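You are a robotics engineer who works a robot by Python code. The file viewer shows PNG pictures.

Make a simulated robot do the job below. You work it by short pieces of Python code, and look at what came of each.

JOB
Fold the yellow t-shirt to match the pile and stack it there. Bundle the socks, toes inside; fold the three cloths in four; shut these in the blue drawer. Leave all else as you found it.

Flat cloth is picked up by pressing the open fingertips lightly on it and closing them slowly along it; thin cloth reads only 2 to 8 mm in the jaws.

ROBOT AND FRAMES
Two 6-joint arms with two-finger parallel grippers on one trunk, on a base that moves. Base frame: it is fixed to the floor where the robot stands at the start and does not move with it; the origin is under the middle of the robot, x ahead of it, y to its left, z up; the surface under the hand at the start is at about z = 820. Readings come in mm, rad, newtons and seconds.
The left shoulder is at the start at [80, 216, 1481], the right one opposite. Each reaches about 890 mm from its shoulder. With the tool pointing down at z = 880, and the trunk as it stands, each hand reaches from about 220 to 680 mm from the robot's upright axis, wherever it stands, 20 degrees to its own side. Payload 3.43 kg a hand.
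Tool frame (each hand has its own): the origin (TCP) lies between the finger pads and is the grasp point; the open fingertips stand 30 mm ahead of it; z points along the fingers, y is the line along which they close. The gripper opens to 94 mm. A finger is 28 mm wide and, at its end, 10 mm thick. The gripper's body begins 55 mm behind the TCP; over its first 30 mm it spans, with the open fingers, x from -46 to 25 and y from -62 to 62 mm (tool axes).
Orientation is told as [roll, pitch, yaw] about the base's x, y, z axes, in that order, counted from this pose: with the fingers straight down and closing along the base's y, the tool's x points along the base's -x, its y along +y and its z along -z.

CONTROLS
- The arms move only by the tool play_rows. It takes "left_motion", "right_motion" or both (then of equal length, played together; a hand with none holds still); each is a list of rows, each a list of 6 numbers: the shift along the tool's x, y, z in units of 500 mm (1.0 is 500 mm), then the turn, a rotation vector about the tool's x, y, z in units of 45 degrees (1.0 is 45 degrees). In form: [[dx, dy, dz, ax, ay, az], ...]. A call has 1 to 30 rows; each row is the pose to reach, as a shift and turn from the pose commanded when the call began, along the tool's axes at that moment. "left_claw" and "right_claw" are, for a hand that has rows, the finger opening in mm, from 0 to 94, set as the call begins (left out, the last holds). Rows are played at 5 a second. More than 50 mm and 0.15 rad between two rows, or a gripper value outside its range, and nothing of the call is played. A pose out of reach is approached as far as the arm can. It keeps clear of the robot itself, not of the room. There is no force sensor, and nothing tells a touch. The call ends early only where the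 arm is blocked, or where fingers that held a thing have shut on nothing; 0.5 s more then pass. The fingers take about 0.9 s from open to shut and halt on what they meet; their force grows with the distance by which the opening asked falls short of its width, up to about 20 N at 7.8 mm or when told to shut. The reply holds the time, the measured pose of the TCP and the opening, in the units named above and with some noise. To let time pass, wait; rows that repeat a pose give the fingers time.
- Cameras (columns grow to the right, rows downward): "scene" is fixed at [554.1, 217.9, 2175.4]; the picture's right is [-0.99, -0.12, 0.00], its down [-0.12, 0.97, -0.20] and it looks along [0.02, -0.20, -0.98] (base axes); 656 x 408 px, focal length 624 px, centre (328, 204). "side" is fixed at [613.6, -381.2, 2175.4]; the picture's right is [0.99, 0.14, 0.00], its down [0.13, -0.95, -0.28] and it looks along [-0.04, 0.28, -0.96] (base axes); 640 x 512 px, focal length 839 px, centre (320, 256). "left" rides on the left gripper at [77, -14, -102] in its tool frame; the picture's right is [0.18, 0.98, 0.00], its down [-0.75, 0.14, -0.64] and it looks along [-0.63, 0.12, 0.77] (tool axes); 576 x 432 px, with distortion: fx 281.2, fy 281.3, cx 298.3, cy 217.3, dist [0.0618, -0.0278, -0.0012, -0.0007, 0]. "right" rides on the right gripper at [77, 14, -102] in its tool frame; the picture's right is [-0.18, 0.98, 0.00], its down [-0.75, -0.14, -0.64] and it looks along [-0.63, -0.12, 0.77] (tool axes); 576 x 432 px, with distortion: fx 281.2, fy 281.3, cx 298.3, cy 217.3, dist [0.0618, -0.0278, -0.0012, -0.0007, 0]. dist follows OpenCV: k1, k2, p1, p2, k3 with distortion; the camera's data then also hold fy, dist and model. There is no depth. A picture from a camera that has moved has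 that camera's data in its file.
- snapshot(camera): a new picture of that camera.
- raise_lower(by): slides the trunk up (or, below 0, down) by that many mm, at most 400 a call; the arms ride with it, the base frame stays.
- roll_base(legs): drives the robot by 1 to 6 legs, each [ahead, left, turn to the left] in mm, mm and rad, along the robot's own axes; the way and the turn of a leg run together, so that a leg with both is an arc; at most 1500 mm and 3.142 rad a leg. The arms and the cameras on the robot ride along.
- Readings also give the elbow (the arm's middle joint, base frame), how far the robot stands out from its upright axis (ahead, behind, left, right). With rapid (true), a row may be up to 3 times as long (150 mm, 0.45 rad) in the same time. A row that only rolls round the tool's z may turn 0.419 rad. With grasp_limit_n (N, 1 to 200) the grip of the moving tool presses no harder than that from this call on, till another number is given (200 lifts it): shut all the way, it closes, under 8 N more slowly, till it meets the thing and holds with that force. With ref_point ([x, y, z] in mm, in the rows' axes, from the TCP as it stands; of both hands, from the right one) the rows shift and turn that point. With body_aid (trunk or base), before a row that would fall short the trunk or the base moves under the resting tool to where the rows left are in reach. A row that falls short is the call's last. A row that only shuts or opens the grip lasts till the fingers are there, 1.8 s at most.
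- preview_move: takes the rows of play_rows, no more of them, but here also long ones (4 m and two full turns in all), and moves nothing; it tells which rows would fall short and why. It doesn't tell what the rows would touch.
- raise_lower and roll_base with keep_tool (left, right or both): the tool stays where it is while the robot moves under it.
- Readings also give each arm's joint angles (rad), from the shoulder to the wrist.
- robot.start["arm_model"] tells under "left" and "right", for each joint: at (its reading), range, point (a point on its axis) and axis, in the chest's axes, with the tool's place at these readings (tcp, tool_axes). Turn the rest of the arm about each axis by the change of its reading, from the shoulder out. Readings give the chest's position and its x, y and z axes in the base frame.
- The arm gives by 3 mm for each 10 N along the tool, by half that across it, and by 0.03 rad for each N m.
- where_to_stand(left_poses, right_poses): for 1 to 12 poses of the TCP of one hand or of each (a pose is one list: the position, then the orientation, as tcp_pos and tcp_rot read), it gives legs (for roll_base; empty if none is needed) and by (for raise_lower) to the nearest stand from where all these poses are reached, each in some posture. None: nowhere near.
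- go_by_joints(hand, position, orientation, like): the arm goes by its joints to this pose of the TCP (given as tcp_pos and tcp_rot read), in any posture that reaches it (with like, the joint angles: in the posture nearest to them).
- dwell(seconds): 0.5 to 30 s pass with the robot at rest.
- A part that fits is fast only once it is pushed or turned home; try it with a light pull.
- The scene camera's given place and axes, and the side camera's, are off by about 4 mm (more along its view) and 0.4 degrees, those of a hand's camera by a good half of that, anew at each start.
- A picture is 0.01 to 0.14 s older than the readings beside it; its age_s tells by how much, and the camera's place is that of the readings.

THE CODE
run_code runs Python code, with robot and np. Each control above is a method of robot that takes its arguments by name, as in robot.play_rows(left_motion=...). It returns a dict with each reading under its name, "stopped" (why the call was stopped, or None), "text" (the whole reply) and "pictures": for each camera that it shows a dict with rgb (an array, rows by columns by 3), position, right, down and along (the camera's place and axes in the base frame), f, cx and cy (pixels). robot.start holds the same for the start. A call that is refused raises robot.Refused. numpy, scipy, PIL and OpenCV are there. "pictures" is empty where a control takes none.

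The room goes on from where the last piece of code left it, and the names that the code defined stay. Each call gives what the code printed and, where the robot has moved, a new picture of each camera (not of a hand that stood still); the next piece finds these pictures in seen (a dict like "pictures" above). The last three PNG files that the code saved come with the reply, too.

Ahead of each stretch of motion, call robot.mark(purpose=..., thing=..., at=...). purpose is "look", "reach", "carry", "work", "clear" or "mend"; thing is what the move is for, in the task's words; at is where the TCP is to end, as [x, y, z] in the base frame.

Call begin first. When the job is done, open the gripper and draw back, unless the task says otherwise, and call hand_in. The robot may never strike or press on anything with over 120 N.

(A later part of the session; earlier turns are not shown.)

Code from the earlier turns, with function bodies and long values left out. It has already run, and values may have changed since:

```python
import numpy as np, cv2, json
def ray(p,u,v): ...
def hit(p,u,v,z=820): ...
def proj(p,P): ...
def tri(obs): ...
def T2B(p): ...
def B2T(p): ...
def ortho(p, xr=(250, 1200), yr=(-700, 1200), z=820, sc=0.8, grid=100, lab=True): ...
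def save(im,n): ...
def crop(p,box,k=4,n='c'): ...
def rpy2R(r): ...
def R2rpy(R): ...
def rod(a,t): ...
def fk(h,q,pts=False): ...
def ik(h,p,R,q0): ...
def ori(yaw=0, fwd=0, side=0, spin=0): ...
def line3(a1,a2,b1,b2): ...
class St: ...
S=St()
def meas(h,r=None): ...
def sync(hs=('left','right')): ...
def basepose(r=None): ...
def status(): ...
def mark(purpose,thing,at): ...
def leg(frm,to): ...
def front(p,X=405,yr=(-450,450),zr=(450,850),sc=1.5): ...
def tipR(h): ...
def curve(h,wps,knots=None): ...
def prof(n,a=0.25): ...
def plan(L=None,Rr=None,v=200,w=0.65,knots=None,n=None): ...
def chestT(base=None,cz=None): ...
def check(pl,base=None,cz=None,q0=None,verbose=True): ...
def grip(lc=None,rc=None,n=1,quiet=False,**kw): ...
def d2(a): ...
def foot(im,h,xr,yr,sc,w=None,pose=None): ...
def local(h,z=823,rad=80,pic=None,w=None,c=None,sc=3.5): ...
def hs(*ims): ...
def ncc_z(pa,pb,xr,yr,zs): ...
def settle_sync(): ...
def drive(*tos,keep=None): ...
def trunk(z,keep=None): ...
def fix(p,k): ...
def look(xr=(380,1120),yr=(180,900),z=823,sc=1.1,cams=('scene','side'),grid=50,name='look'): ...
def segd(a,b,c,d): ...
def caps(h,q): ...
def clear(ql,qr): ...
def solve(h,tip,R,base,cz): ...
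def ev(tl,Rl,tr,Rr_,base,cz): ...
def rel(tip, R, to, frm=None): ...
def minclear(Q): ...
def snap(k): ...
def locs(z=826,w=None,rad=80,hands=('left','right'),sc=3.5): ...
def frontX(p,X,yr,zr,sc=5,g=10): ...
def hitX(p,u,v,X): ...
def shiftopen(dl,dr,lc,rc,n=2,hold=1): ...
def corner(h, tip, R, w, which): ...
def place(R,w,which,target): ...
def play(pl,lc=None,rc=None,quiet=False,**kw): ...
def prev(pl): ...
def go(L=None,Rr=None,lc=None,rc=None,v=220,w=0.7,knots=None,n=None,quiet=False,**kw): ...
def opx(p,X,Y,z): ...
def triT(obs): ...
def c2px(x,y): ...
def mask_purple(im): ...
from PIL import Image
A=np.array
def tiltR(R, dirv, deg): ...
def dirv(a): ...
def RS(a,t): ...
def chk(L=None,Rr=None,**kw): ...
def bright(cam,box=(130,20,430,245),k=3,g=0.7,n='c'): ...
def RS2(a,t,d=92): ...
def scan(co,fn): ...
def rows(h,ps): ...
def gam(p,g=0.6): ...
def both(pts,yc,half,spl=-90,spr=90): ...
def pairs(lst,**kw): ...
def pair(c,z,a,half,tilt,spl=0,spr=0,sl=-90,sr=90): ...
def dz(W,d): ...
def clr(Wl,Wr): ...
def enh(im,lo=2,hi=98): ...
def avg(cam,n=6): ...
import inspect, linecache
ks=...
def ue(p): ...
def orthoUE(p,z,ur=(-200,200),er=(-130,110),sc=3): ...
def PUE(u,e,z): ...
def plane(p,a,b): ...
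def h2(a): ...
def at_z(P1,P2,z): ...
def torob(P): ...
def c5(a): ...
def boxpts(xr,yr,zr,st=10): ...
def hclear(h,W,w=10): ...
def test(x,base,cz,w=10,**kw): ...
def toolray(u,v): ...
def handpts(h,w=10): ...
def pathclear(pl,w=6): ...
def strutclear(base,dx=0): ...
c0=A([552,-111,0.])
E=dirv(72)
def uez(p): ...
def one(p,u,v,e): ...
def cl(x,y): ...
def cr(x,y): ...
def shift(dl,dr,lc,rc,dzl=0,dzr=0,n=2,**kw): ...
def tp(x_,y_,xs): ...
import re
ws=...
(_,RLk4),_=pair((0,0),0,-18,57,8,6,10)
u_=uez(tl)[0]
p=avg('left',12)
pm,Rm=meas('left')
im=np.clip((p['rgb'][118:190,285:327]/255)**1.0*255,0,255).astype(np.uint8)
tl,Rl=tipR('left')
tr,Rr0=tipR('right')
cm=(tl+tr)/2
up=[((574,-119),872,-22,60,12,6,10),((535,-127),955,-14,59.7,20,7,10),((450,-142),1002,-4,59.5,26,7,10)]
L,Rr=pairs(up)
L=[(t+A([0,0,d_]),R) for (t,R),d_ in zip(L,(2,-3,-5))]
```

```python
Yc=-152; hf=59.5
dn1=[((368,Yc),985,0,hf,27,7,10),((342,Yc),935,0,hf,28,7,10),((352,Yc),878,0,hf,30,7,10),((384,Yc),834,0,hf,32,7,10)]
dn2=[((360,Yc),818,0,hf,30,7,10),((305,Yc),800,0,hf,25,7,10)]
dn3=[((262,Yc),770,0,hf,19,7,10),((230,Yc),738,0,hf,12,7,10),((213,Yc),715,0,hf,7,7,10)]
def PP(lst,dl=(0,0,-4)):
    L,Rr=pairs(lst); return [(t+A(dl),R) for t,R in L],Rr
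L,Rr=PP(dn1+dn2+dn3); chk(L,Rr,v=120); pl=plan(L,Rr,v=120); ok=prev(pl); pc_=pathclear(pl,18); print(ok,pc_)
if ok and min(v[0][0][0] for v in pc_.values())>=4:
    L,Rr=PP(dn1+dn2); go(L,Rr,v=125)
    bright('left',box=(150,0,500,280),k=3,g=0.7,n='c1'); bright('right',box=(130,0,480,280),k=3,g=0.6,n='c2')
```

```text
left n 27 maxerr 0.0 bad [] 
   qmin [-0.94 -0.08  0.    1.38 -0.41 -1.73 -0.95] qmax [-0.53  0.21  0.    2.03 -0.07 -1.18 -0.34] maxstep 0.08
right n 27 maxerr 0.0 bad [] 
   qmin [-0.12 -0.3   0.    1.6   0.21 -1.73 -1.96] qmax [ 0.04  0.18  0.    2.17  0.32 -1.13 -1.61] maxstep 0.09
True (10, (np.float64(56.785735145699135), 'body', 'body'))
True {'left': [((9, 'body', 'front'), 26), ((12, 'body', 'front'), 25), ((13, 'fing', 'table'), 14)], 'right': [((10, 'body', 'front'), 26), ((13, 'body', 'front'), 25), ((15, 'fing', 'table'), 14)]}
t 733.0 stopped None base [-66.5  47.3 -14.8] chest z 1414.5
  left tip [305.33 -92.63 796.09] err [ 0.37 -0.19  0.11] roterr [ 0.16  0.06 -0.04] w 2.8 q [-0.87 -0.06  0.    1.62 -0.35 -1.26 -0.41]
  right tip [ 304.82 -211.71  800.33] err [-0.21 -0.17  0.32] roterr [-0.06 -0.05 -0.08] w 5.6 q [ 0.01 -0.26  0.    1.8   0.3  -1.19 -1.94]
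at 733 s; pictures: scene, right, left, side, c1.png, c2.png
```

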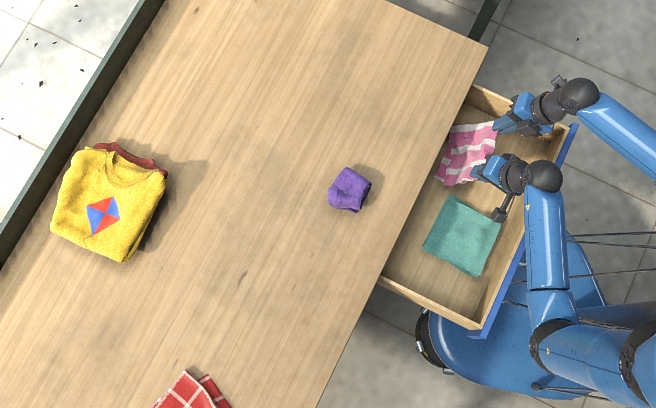

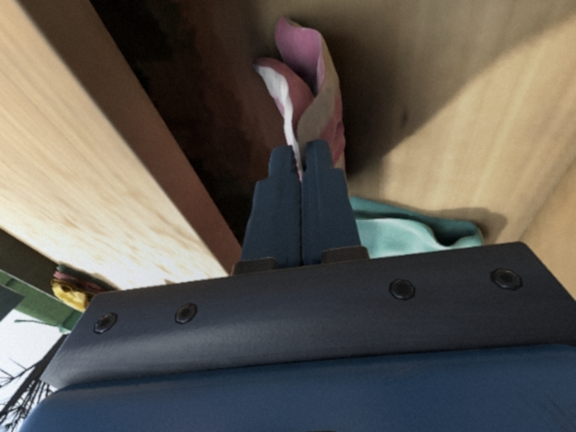

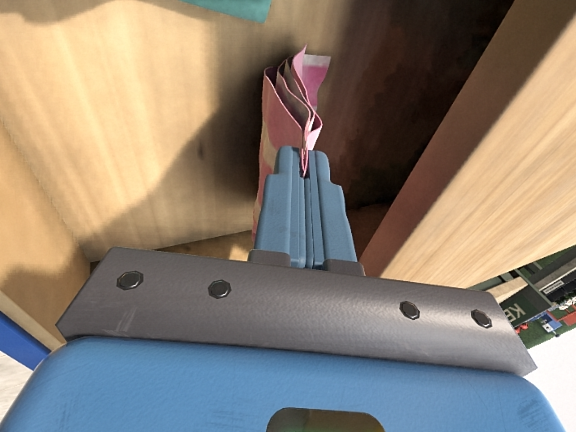

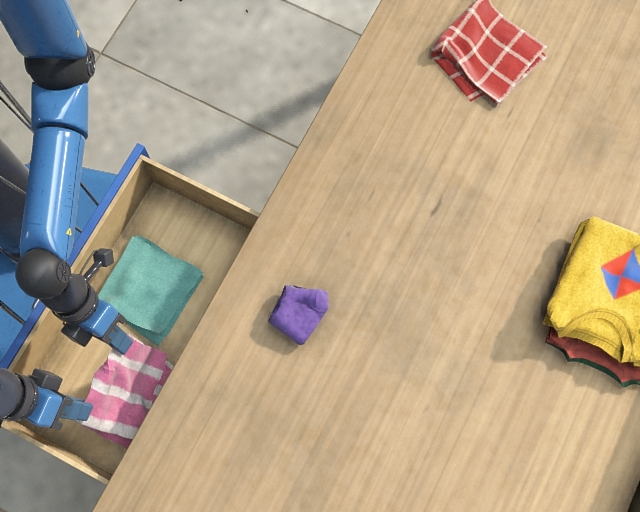

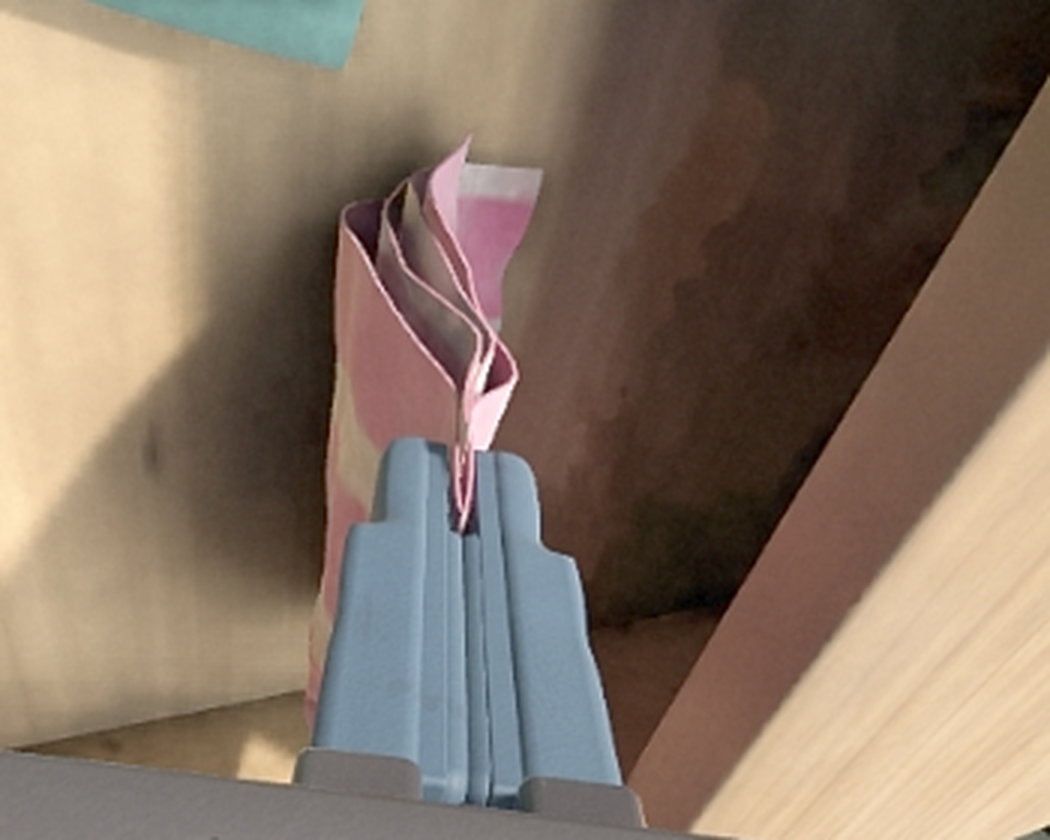

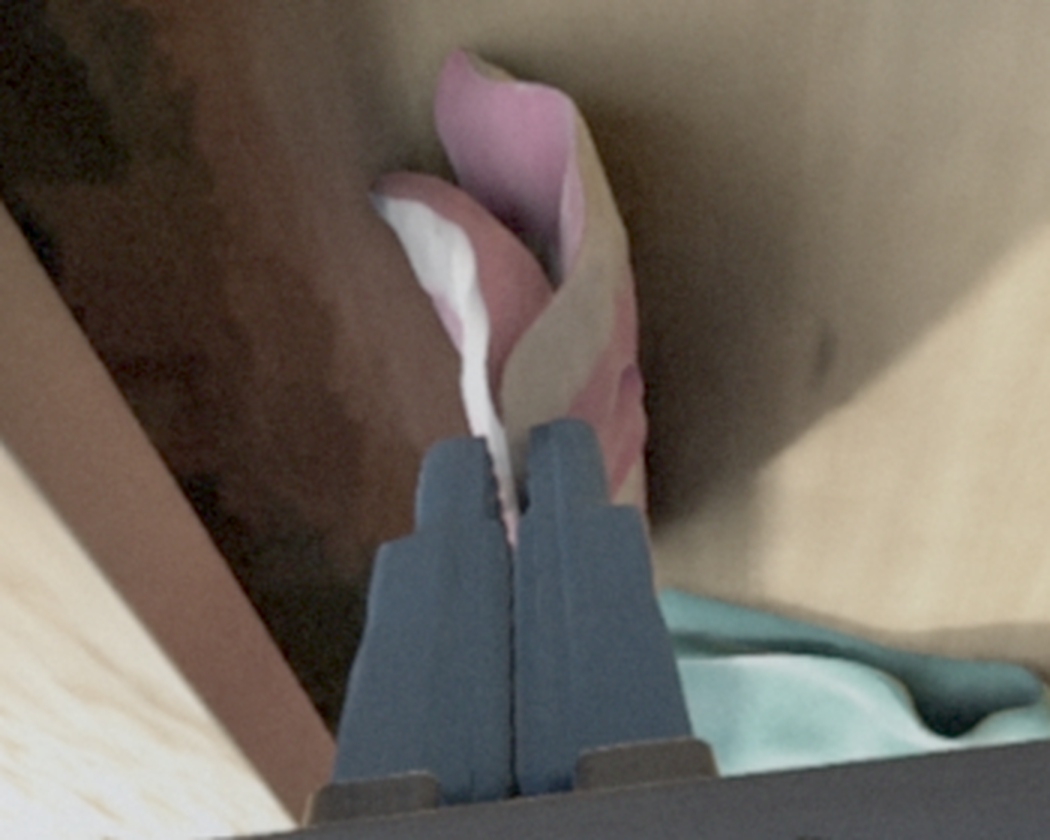

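```python
L,Rr=PP(dn3); pl=plan(L,Rr,v=90); pc_=pathclear(pl,18); print(pc_)
assert min(v[0][0][0] for v in pc_.values())>=5
go(L,Rr,v=90)
bright('left',box=(200,30,530,280),k=3,g=0.9,n='c1'); bright('right',box=(80,30,410,280),k=3,g=0.7,n='c2')
crop(avg('side',4),(40,320,190,470),6,'c3')
```

```text
{'left': [((9, 'body', 'front'), 7), ((15, 'body', 'front'), 6), ((27, 'body', 'front'), 5)], 'right': [((10, 'body', 'front'), 7), ((16, 'body', 'front'), 6), ((29, 'body', 'front'), 5)]}
t 735.2 stopped None base [-66.4  47.2 -14.8] chest z 1414.5
  left tip [213.24 -93.11 710.84] err [ 0.27 -0.59 -0.15] roterr [-0.04  0.06  0.03] w 2.8 q [-0.93 -0.04  0.    1.38 -0.07 -1.18 -0.36]
  right tip [ 212.35 -211.54  714.86] err [-0.65  0.03 -0.12] roterr [-0.13 -0.   -0.02] w 5.2 q [ 0.04 -0.27  0.    1.6   0.21 -1.27 -1.93]
at 735 s; pictures: scene, right, left, side, c1.png, c2.png, c3.png
```

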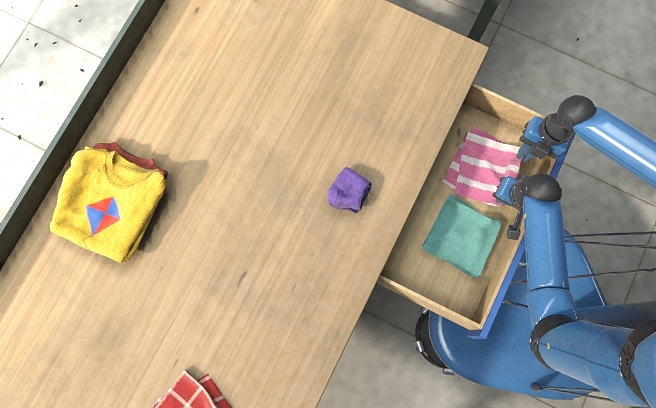

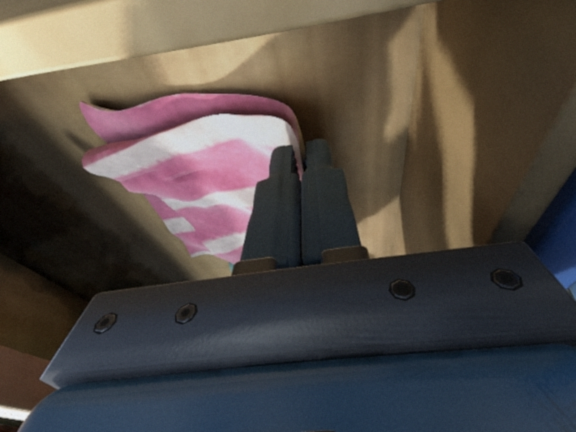

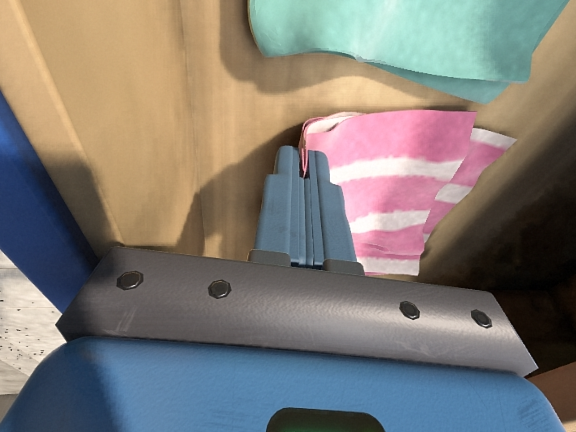

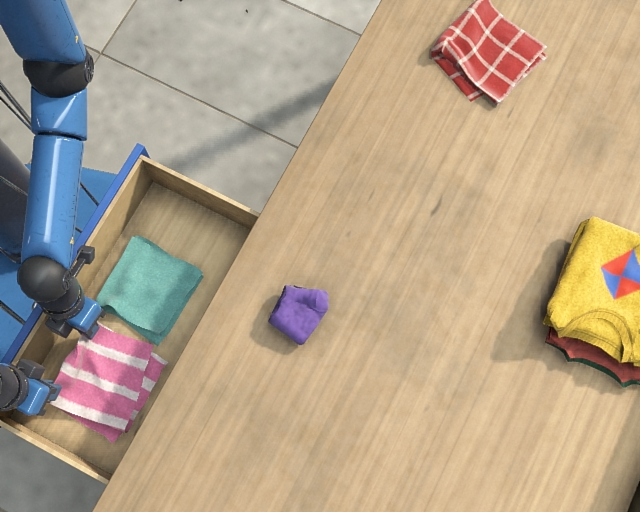

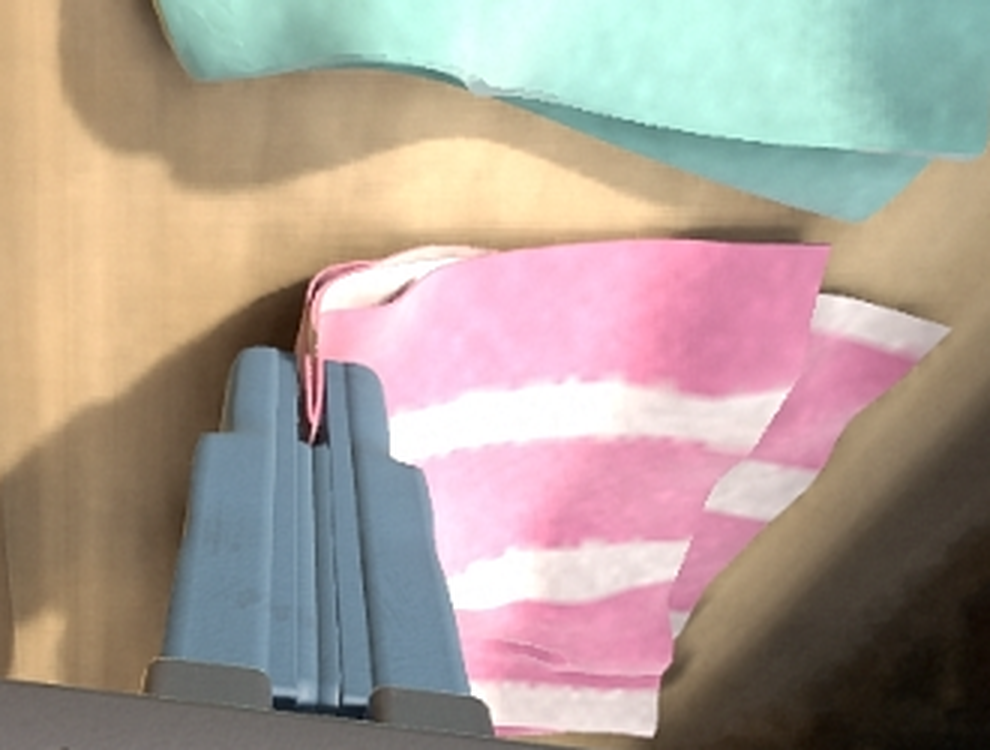

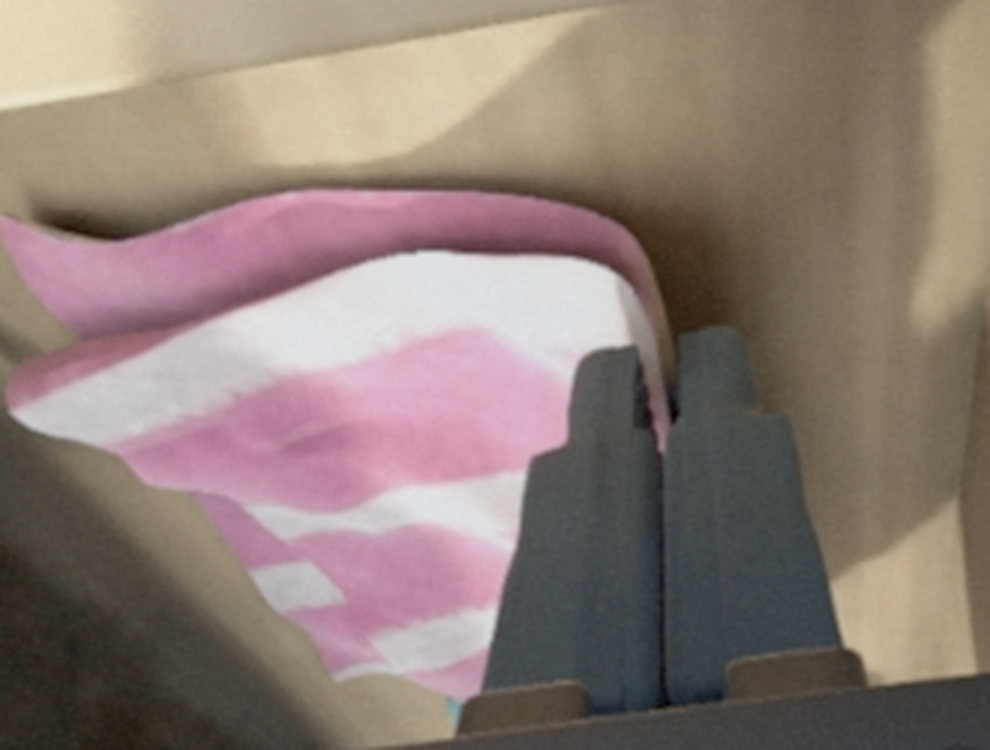

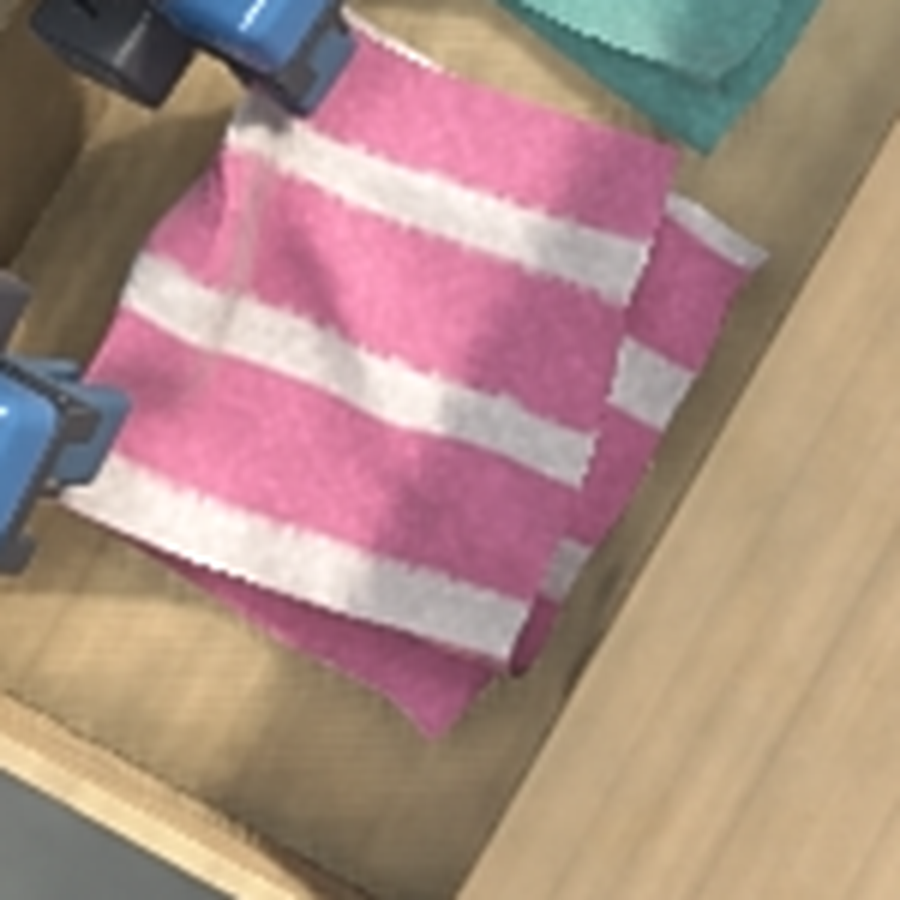

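```python
mark('clear','pink cloth',[240,Yc,900])
L,Rr=PP([((203,Yc),740,0,hf,6,7,10),((212,Yc),795,0,hf+2,8,7,10),((245,Yc+25),875,0,66,10,7,10)])
pl=plan(L,Rr,v=160); pc_=pathclear(pl,22); print(pc_)
assert min(v[0][0][0] for v in pc_.values())>=6 and prev(pl)
grip(21,21,quiet=True)
go(L,Rr,v=160)
bright('left',box=(150,20,480,280),k=3,g=0.9,n='c1'); bright('right',box=(100,0,430,260),k=3,g=0.7,n='c2')
crop(avg('side',4),(40,320,190,470),6,'c3')
```

```text
{'left': [((13, 'fing', 'fin'), 0), ((15, 'fing', 'fin'), 1), ((32, 'fing', 'fin'), 2)], 'right': [((14, 'fing', 'fin'), 0), ((16, 'fing', 'fin'), 1), ((32, 'fing', 'fin'), 2)]}
t 737.9 stopped None base [-66.5  47.3 -14.8] chest z 1414.5
  left tip [245.13 -60.33 870.76] err [ 0.28  0.72 -0.22] roterr [-0.09  0.28 -0.09] w 20.8 q [-0.83 -0.14  0.    1.99 -0.09 -1.65 -0.51]
  right tip [ 244.84 -193.12  875.28] err [-0.06 -0.07  0.3 ] roterr [-0.06  0.23 -0.22] w 21.2 q [-0.06 -0.27  0.    2.11  0.21 -1.7  -1.74]
at 738 s; pictures: scene, right, left, side, c1.png, c2.png, c3.png
```

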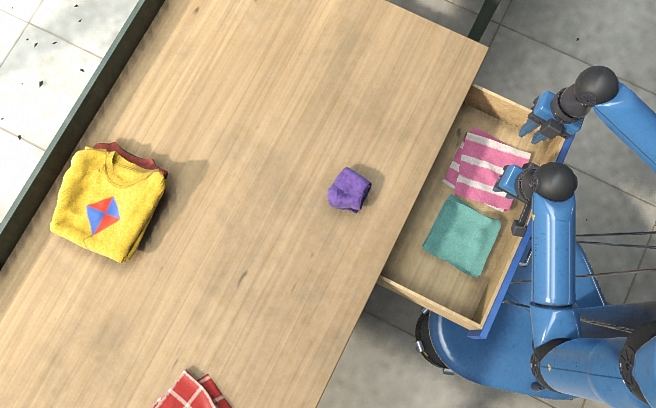

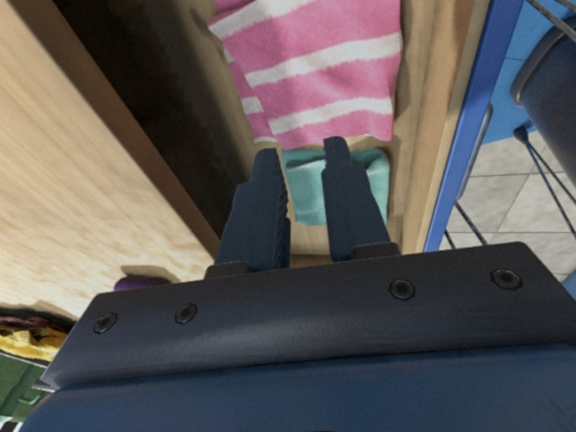

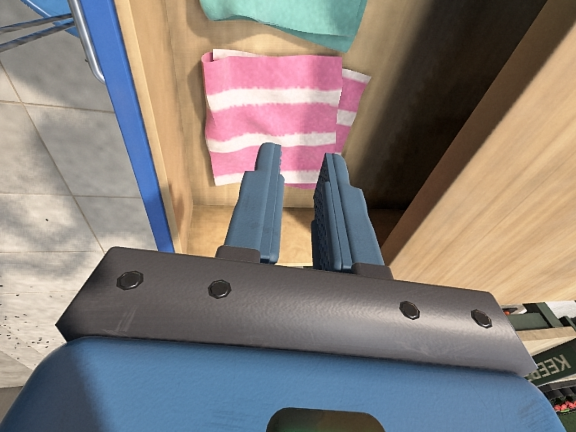

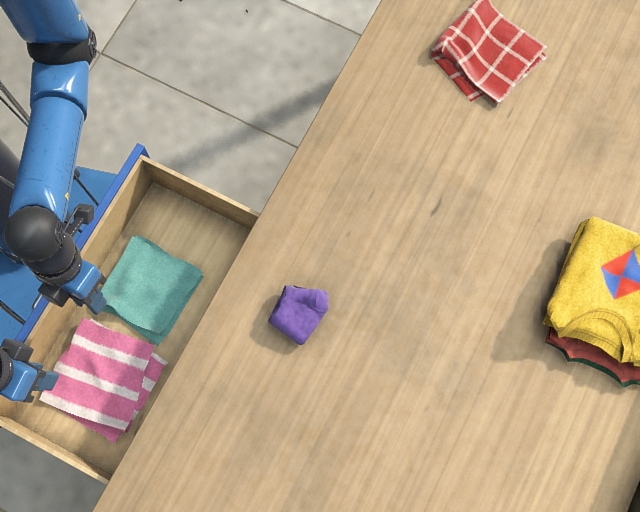

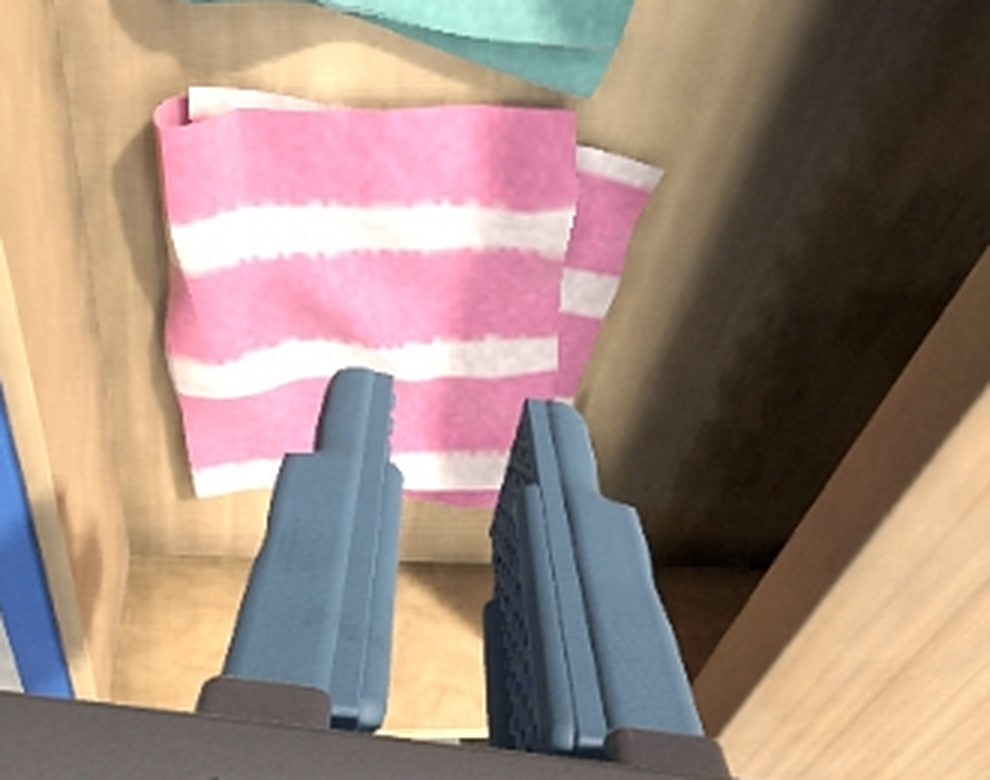

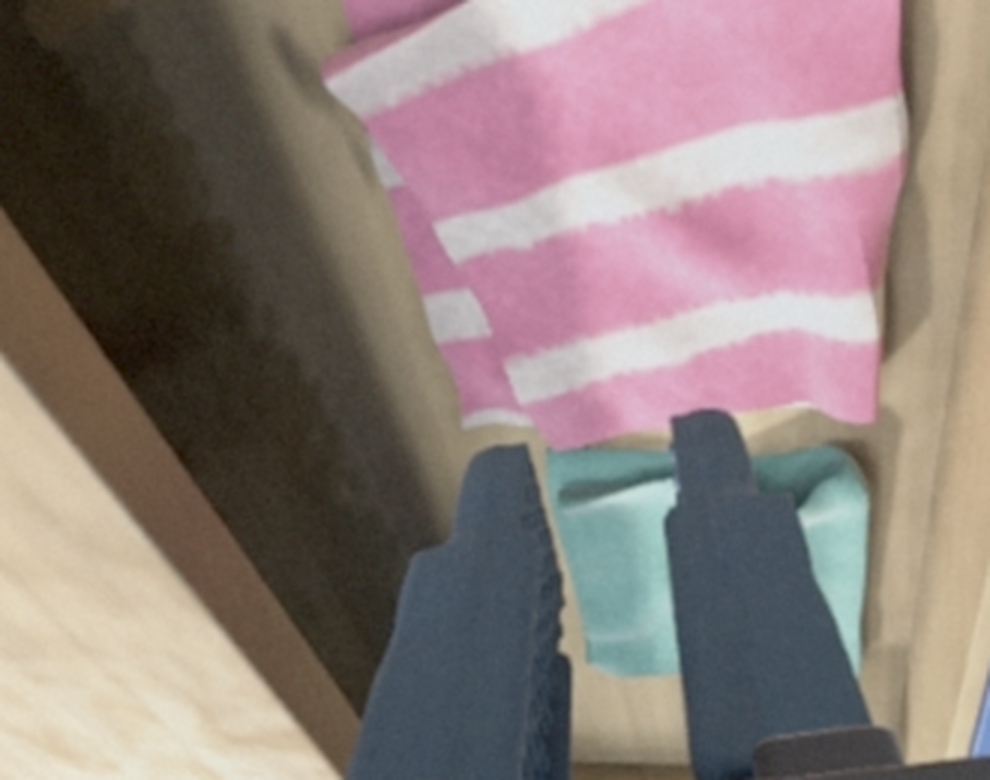

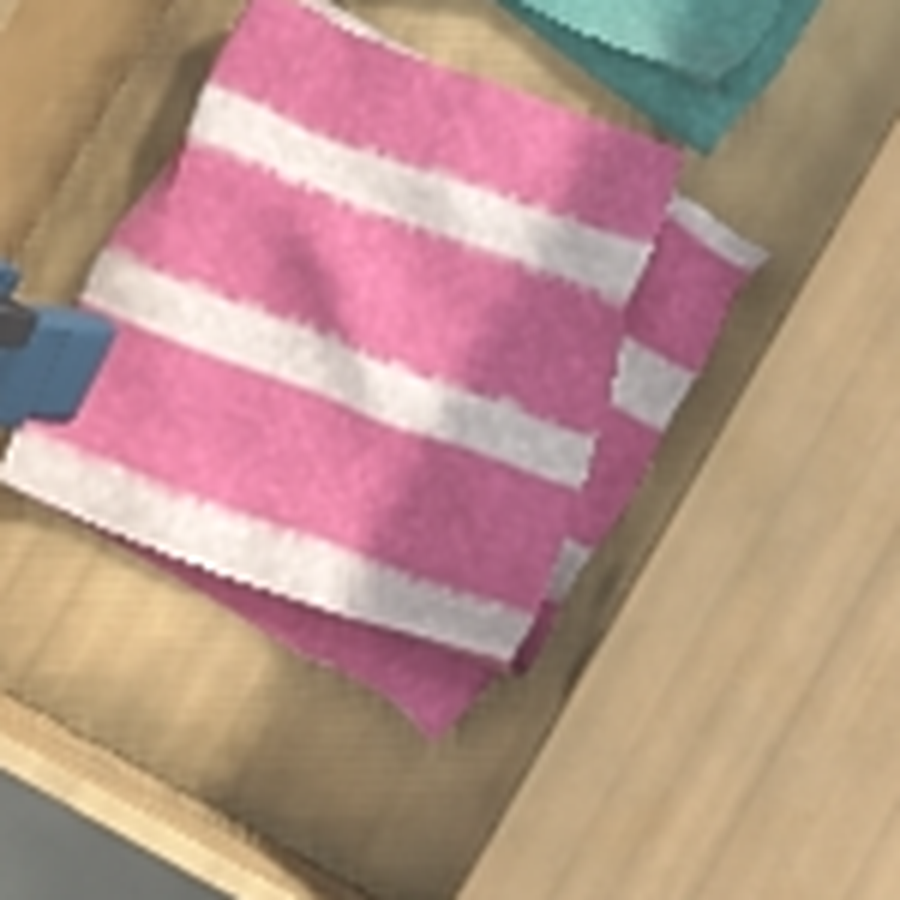

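```python
pc=avg('scene',12); ps=avg('side',12)
def gam(p,g): q=dict(p); q['rgb']=np.clip((p['rgb']/255)**g*255,0,255).astype(np.uint8); return q
save(hs(ortho(gam(pc,0.7),(470,610),(10,170),845,4,20),ortho(gam(ps,0.8),(470,610),(10,170),845,4,20)),'o')
for k in ks:
    src=''.join(linecache.getlines(k))
    if 'sock' in src and ('go(' in src or 'grip(' in src):
        ls=[l for l in src.split('\n') if not l.startswith(('save','bright','locs','crop','assert','print','look'))]
        last=(k,'\n'.join(ls).strip()[:700]); n=int(k[4:])
        globals().setdefault('_sk',[]).append(last)
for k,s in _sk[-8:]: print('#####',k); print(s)
```

```text
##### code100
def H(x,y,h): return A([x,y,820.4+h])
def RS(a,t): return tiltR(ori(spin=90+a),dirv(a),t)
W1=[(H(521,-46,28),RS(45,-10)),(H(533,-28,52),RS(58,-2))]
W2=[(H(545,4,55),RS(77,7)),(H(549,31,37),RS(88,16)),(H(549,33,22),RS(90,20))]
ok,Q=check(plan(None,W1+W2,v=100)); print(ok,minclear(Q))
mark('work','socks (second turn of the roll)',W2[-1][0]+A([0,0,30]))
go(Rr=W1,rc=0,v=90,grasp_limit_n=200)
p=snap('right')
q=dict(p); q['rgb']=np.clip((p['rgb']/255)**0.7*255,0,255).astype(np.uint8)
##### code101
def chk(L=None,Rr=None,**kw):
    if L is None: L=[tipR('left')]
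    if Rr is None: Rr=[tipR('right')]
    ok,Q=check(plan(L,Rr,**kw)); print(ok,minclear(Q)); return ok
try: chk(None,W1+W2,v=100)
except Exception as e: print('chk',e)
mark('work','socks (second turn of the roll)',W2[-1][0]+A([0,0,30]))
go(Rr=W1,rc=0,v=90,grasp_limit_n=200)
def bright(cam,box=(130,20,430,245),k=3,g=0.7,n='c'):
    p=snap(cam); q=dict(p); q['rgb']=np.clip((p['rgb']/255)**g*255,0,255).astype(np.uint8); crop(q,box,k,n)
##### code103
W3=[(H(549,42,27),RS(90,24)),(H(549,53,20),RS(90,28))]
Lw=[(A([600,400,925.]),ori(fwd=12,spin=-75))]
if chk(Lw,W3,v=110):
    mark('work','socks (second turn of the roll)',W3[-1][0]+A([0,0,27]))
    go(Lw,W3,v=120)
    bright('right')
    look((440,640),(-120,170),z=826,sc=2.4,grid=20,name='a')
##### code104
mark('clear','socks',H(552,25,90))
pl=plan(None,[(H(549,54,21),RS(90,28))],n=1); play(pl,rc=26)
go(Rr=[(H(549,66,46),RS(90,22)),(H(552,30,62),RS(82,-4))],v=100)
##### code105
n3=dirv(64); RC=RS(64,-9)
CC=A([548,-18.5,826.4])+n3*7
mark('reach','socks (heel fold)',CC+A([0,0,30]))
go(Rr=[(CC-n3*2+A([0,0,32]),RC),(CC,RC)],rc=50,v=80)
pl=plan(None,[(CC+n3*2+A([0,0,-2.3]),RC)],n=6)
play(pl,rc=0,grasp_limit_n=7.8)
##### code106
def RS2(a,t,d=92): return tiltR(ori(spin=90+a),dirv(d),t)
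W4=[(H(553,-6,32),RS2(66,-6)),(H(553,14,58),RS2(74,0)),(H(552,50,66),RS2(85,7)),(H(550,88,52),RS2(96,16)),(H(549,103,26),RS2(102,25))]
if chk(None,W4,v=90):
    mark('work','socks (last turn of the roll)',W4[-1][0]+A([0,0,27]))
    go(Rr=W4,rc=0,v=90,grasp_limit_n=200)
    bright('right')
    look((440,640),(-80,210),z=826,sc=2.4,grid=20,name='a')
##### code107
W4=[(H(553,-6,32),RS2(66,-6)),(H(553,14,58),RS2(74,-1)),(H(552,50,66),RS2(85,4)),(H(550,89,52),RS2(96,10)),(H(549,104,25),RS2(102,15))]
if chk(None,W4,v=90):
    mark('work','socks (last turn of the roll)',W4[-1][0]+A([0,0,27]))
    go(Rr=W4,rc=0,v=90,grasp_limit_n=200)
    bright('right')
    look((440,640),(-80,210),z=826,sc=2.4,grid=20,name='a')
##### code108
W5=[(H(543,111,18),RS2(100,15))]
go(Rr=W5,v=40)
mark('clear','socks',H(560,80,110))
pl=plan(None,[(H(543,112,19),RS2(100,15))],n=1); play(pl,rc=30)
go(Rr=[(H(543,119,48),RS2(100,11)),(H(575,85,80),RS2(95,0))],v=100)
at 738 s; pictures: o.png
```

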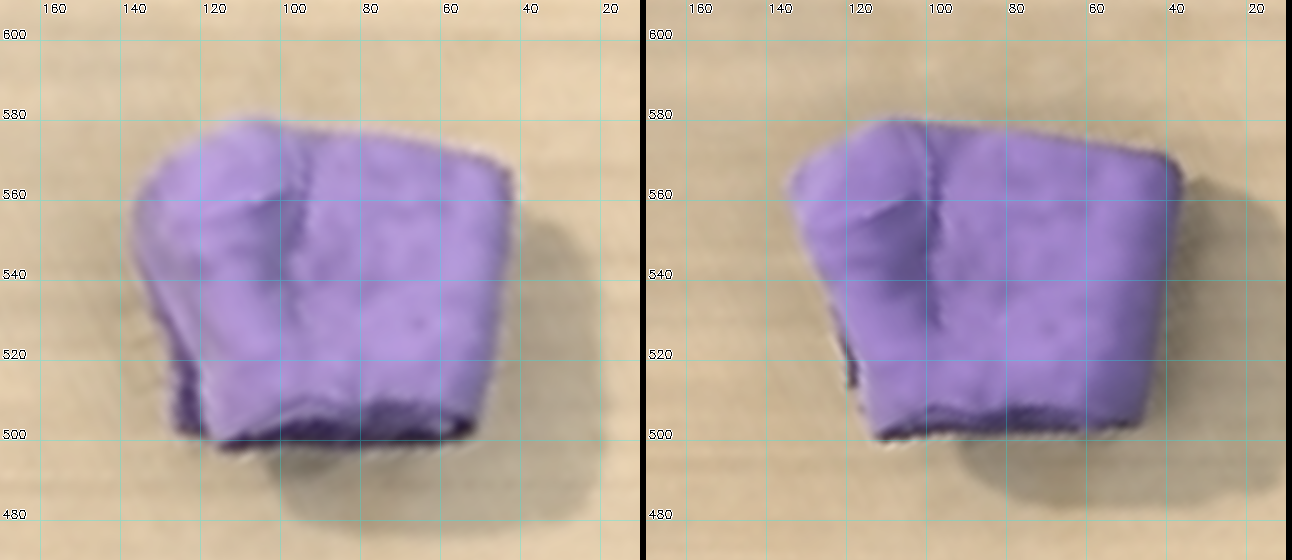

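```python
RS0=ori(spin=-3)
for W in [(A([530,87,824.]),RS0),(A([290,170,673.]),ori(spin=-90)),(A([300,170,880.]),ori(spin=-90))]:
    q,e=solve('left',*W,basepose(),1414.5); print(np.round(q,2),round(e,1),hclear('left',W,80))
L=[(A([380,20,902.]),ori(spin=-45,fwd=6)),(A([527,87,892.]),RS0)]
assert chk(L,None,v=230,w=0.72)
mark('reach','socks',[530,87,855])
go(L,None,lc=94,v=230,w=0.72)
bright('left',box=(130,20,480,270),k=3,g=0.8,n='c1')
save(local('left',z=840,pic=gam(avg('left',4),0.8),w=94,rad=90,sc=4),'loc')
```

```text
[-0.05  0.38  0.    1.2   0.   -1.58  0.26] 0.0 (4, 'fing', 'table')
[-0.02 -0.24  0.    1.45 -0.   -1.21 -1.29] 0.0 (16, 'cam', 'wl')
[-0.01 -0.3   0.    2.17  0.   -1.87 -1.3 ] 0.0 (78, 'fing', 'table')
left n 13 maxerr 0.0 bad [] 
   qmin [-0.81 -0.14  0.    1.43 -0.1  -1.87 -0.49] qmax [-0.05  0.37  0.    2.01  0.   -1.67  0.26] maxstep 0.10
right n 13 maxerr 0.0 bad [] 
   qmin [-0.05 -0.27  0.    2.11  0.21 -1.7  -1.75] qmax [-0.05 -0.27  0.    2.11  0.21 -1.7  -1.75] maxstep 0.00
True (0, (np.float64(71.86382996463973), 'body', 'body'))
t 741.0 stopped None base [-66.6  47.3 -14.8] chest z 1414.5
  left tip [526.82  86.8  892.4 ] err [-0.18 -0.2   0.4 ] roterr [0.   0.   0.18] w 94.0 q [-0.05  0.37  0.    1.43  0.   -1.8   0.26]
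  right tip [ 244.69 -193.22  875.19] err [-0.21 -0.23  0.2 ] roterr [ 0.06  0.24 -0.22] w 21.2 q [-0.05 -0.27  0.    2.11  0.21 -1.7  -1.75]
at 741 s; pictures: scene, left, side, c1.png, loc.png
```

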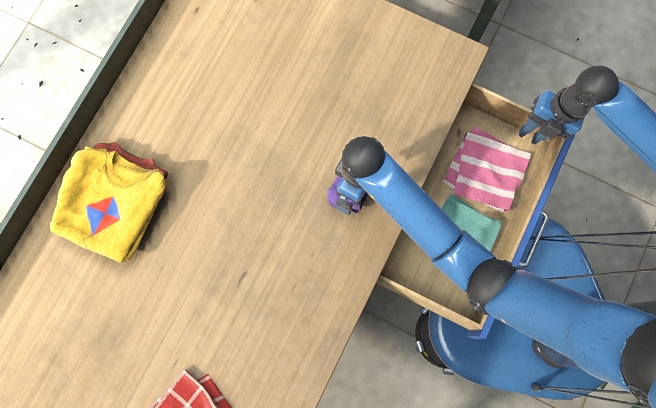

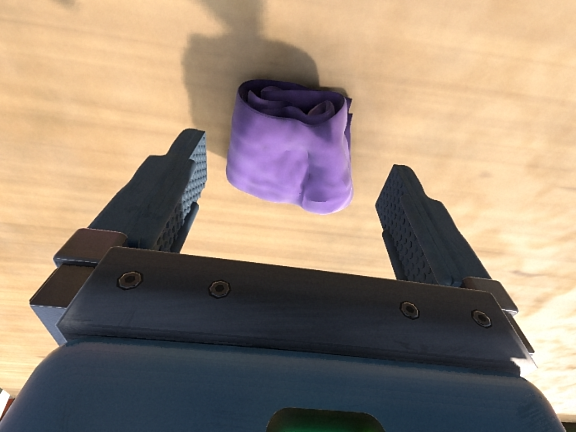

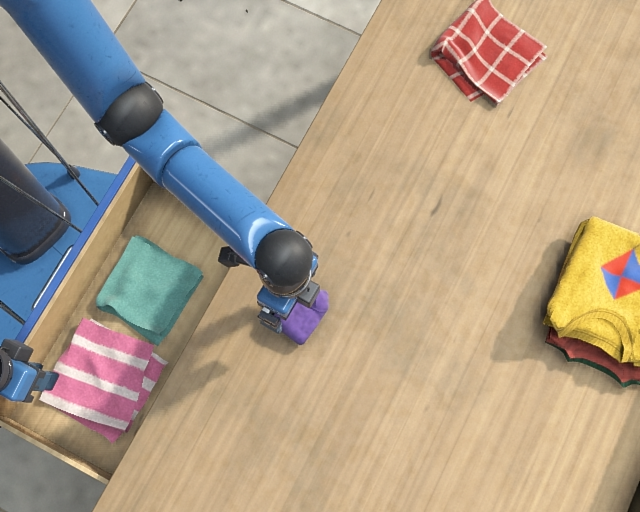

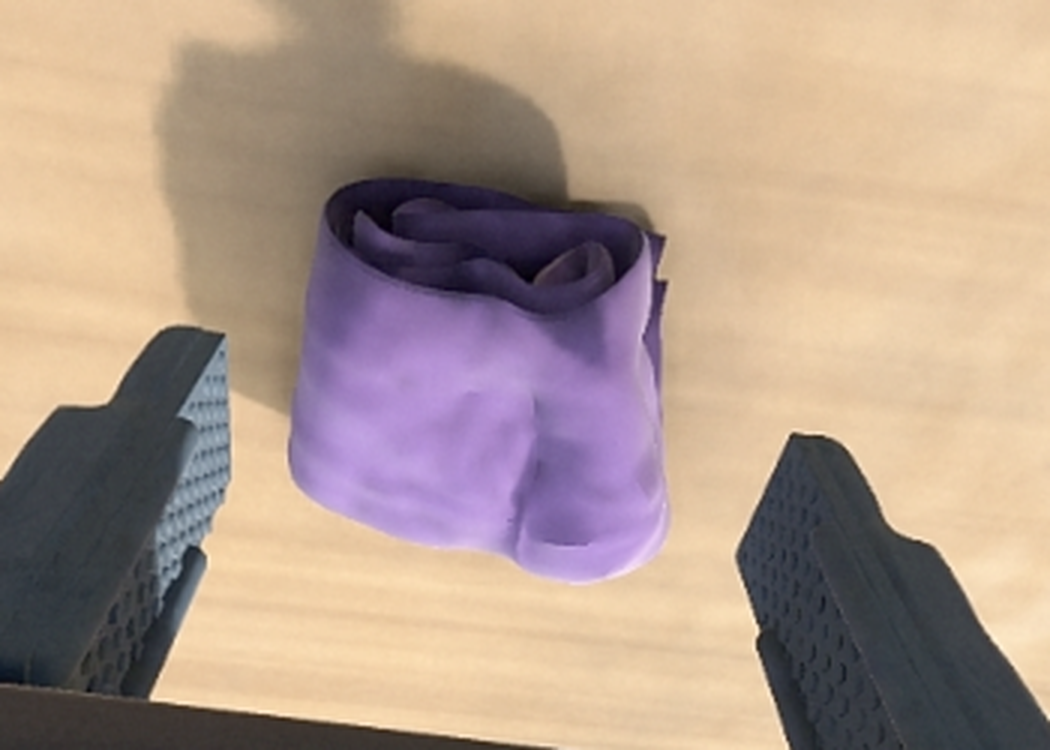

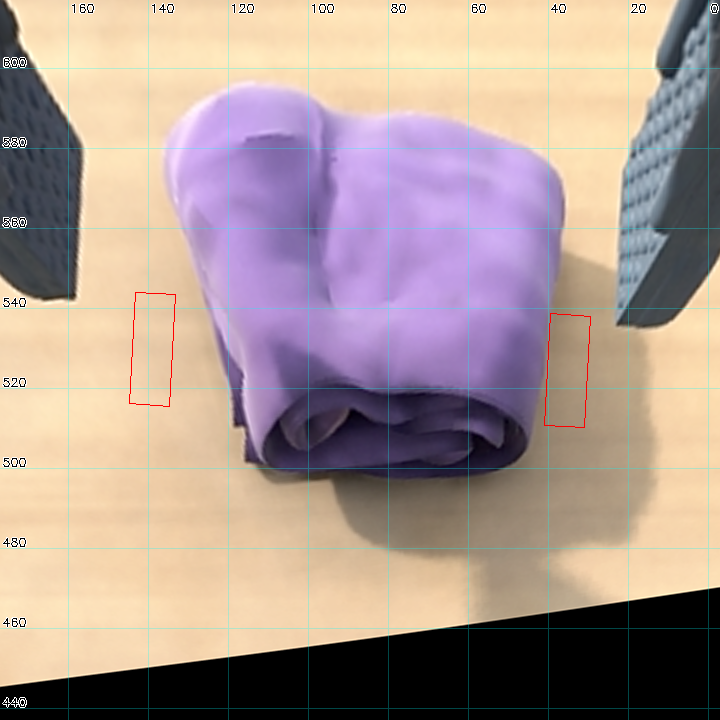

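```python
RS0=ori(spin=0)
go([(A([533,84,862.]),RS0),(A([535,84,822.3]),RS0)],None,v=110,quiet=True)
p0=snap('left')
mark('work','socks',[535,84,852])
grip(44,None,grasp_limit_n=4)
p1=snap('left')
im=hs(*[gam(x,0.8)['rgb'][60:280,170:430] for x in (p0,p1)])
save(np.array(Image.fromarray(im).resize((int(im.shape[1]*2.6),int(im.shape[0]*2.6)),Image.LANCZOS)),'c1')
```

```text
t 746.3 stopped None base [-66.4  47.2 -14.8] chest z 1414.5
  left tip [535.26  83.6  822.6 ] err [ 0.37 -0.46  0.3 ] roterr [ 0.11  0.23 -0.12] w 42.4 q [-0.05  0.41  0.    1.16  0.   -1.57  0.31]
  right tip [ 244.78 -193.19  875.19] err [-0.12 -0.2   0.2 ] roterr [ 0.06  0.24 -0.22] w 21.2 q [-0.05 -0.27  0.    2.11  0.21 -1.7  -1.75]
at 747 s; pictures: scene, left, side, c1.png
```

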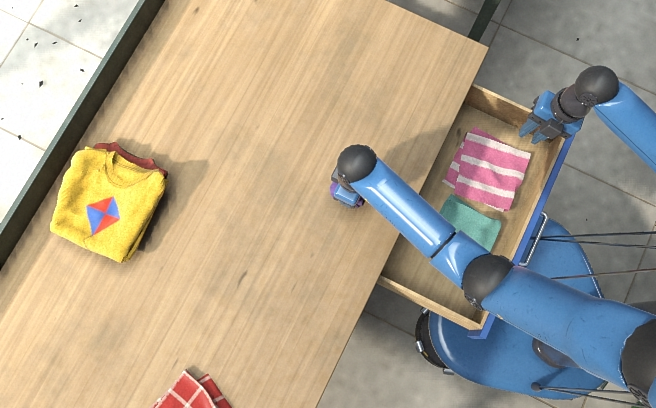

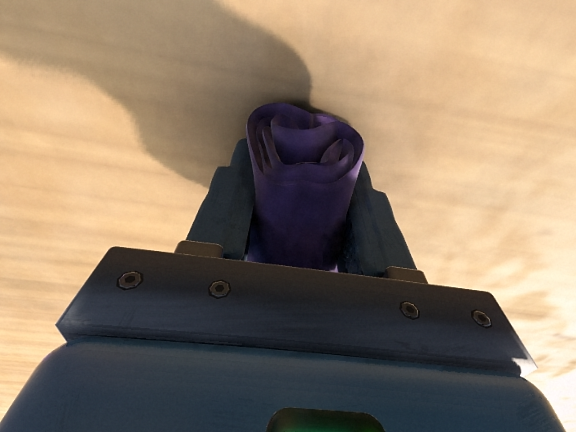

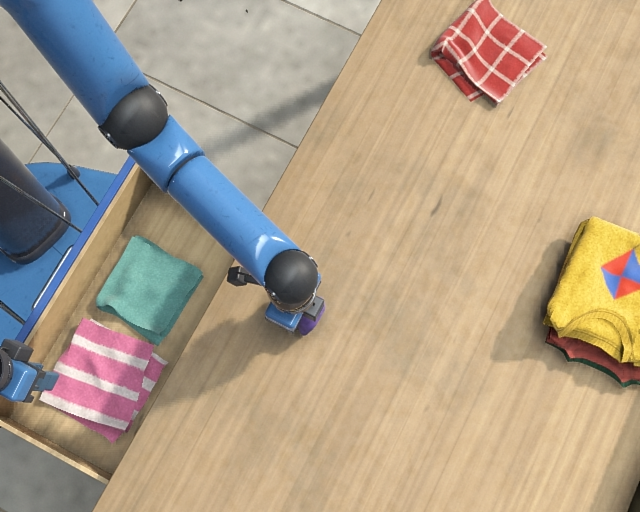

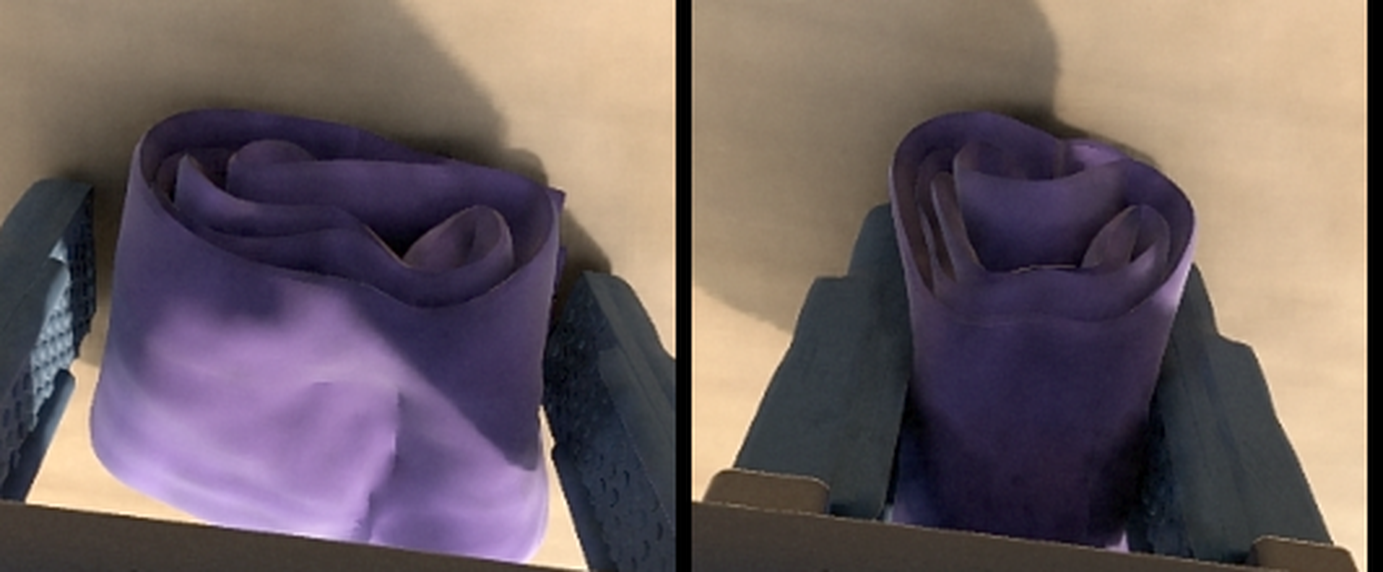

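```python
mark('carry','socks',[290,170,703])
grip(35,None,grasp_limit_n=5,quiet=True)
go([(A([533,85,850.]),RS0),(A([515,92,885.]),ori(spin=-8))],None,v=90)
bright('left',box=(150,30,450,280),k=3,g=0.6,n='c1')
crop(gam(avg('side',4),0.8),(230,250,350,360),6,'c3')
```

```text
t 749.7 stopped None base [-66.6  47.3 -14.8] chest z 1414.5
  left tip [514.76  91.45 884.9 ] err [-0.3  -0.55 -0.1 ] roterr [-0.02 -0.11 -0.03] w 35.2 q [-0.05  0.33  0.    1.47  0.   -1.8   0.17]
  right tip [ 244.78 -193.19  875.19] err [-0.12 -0.2   0.2 ] roterr [ 0.06  0.24 -0.22] w 21.2 q [-0.05 -0.27  0.    2.11  0.21 -1.7  -1.75]
at 751 s; pictures: scene, left, side, c1.png, c3.png
```

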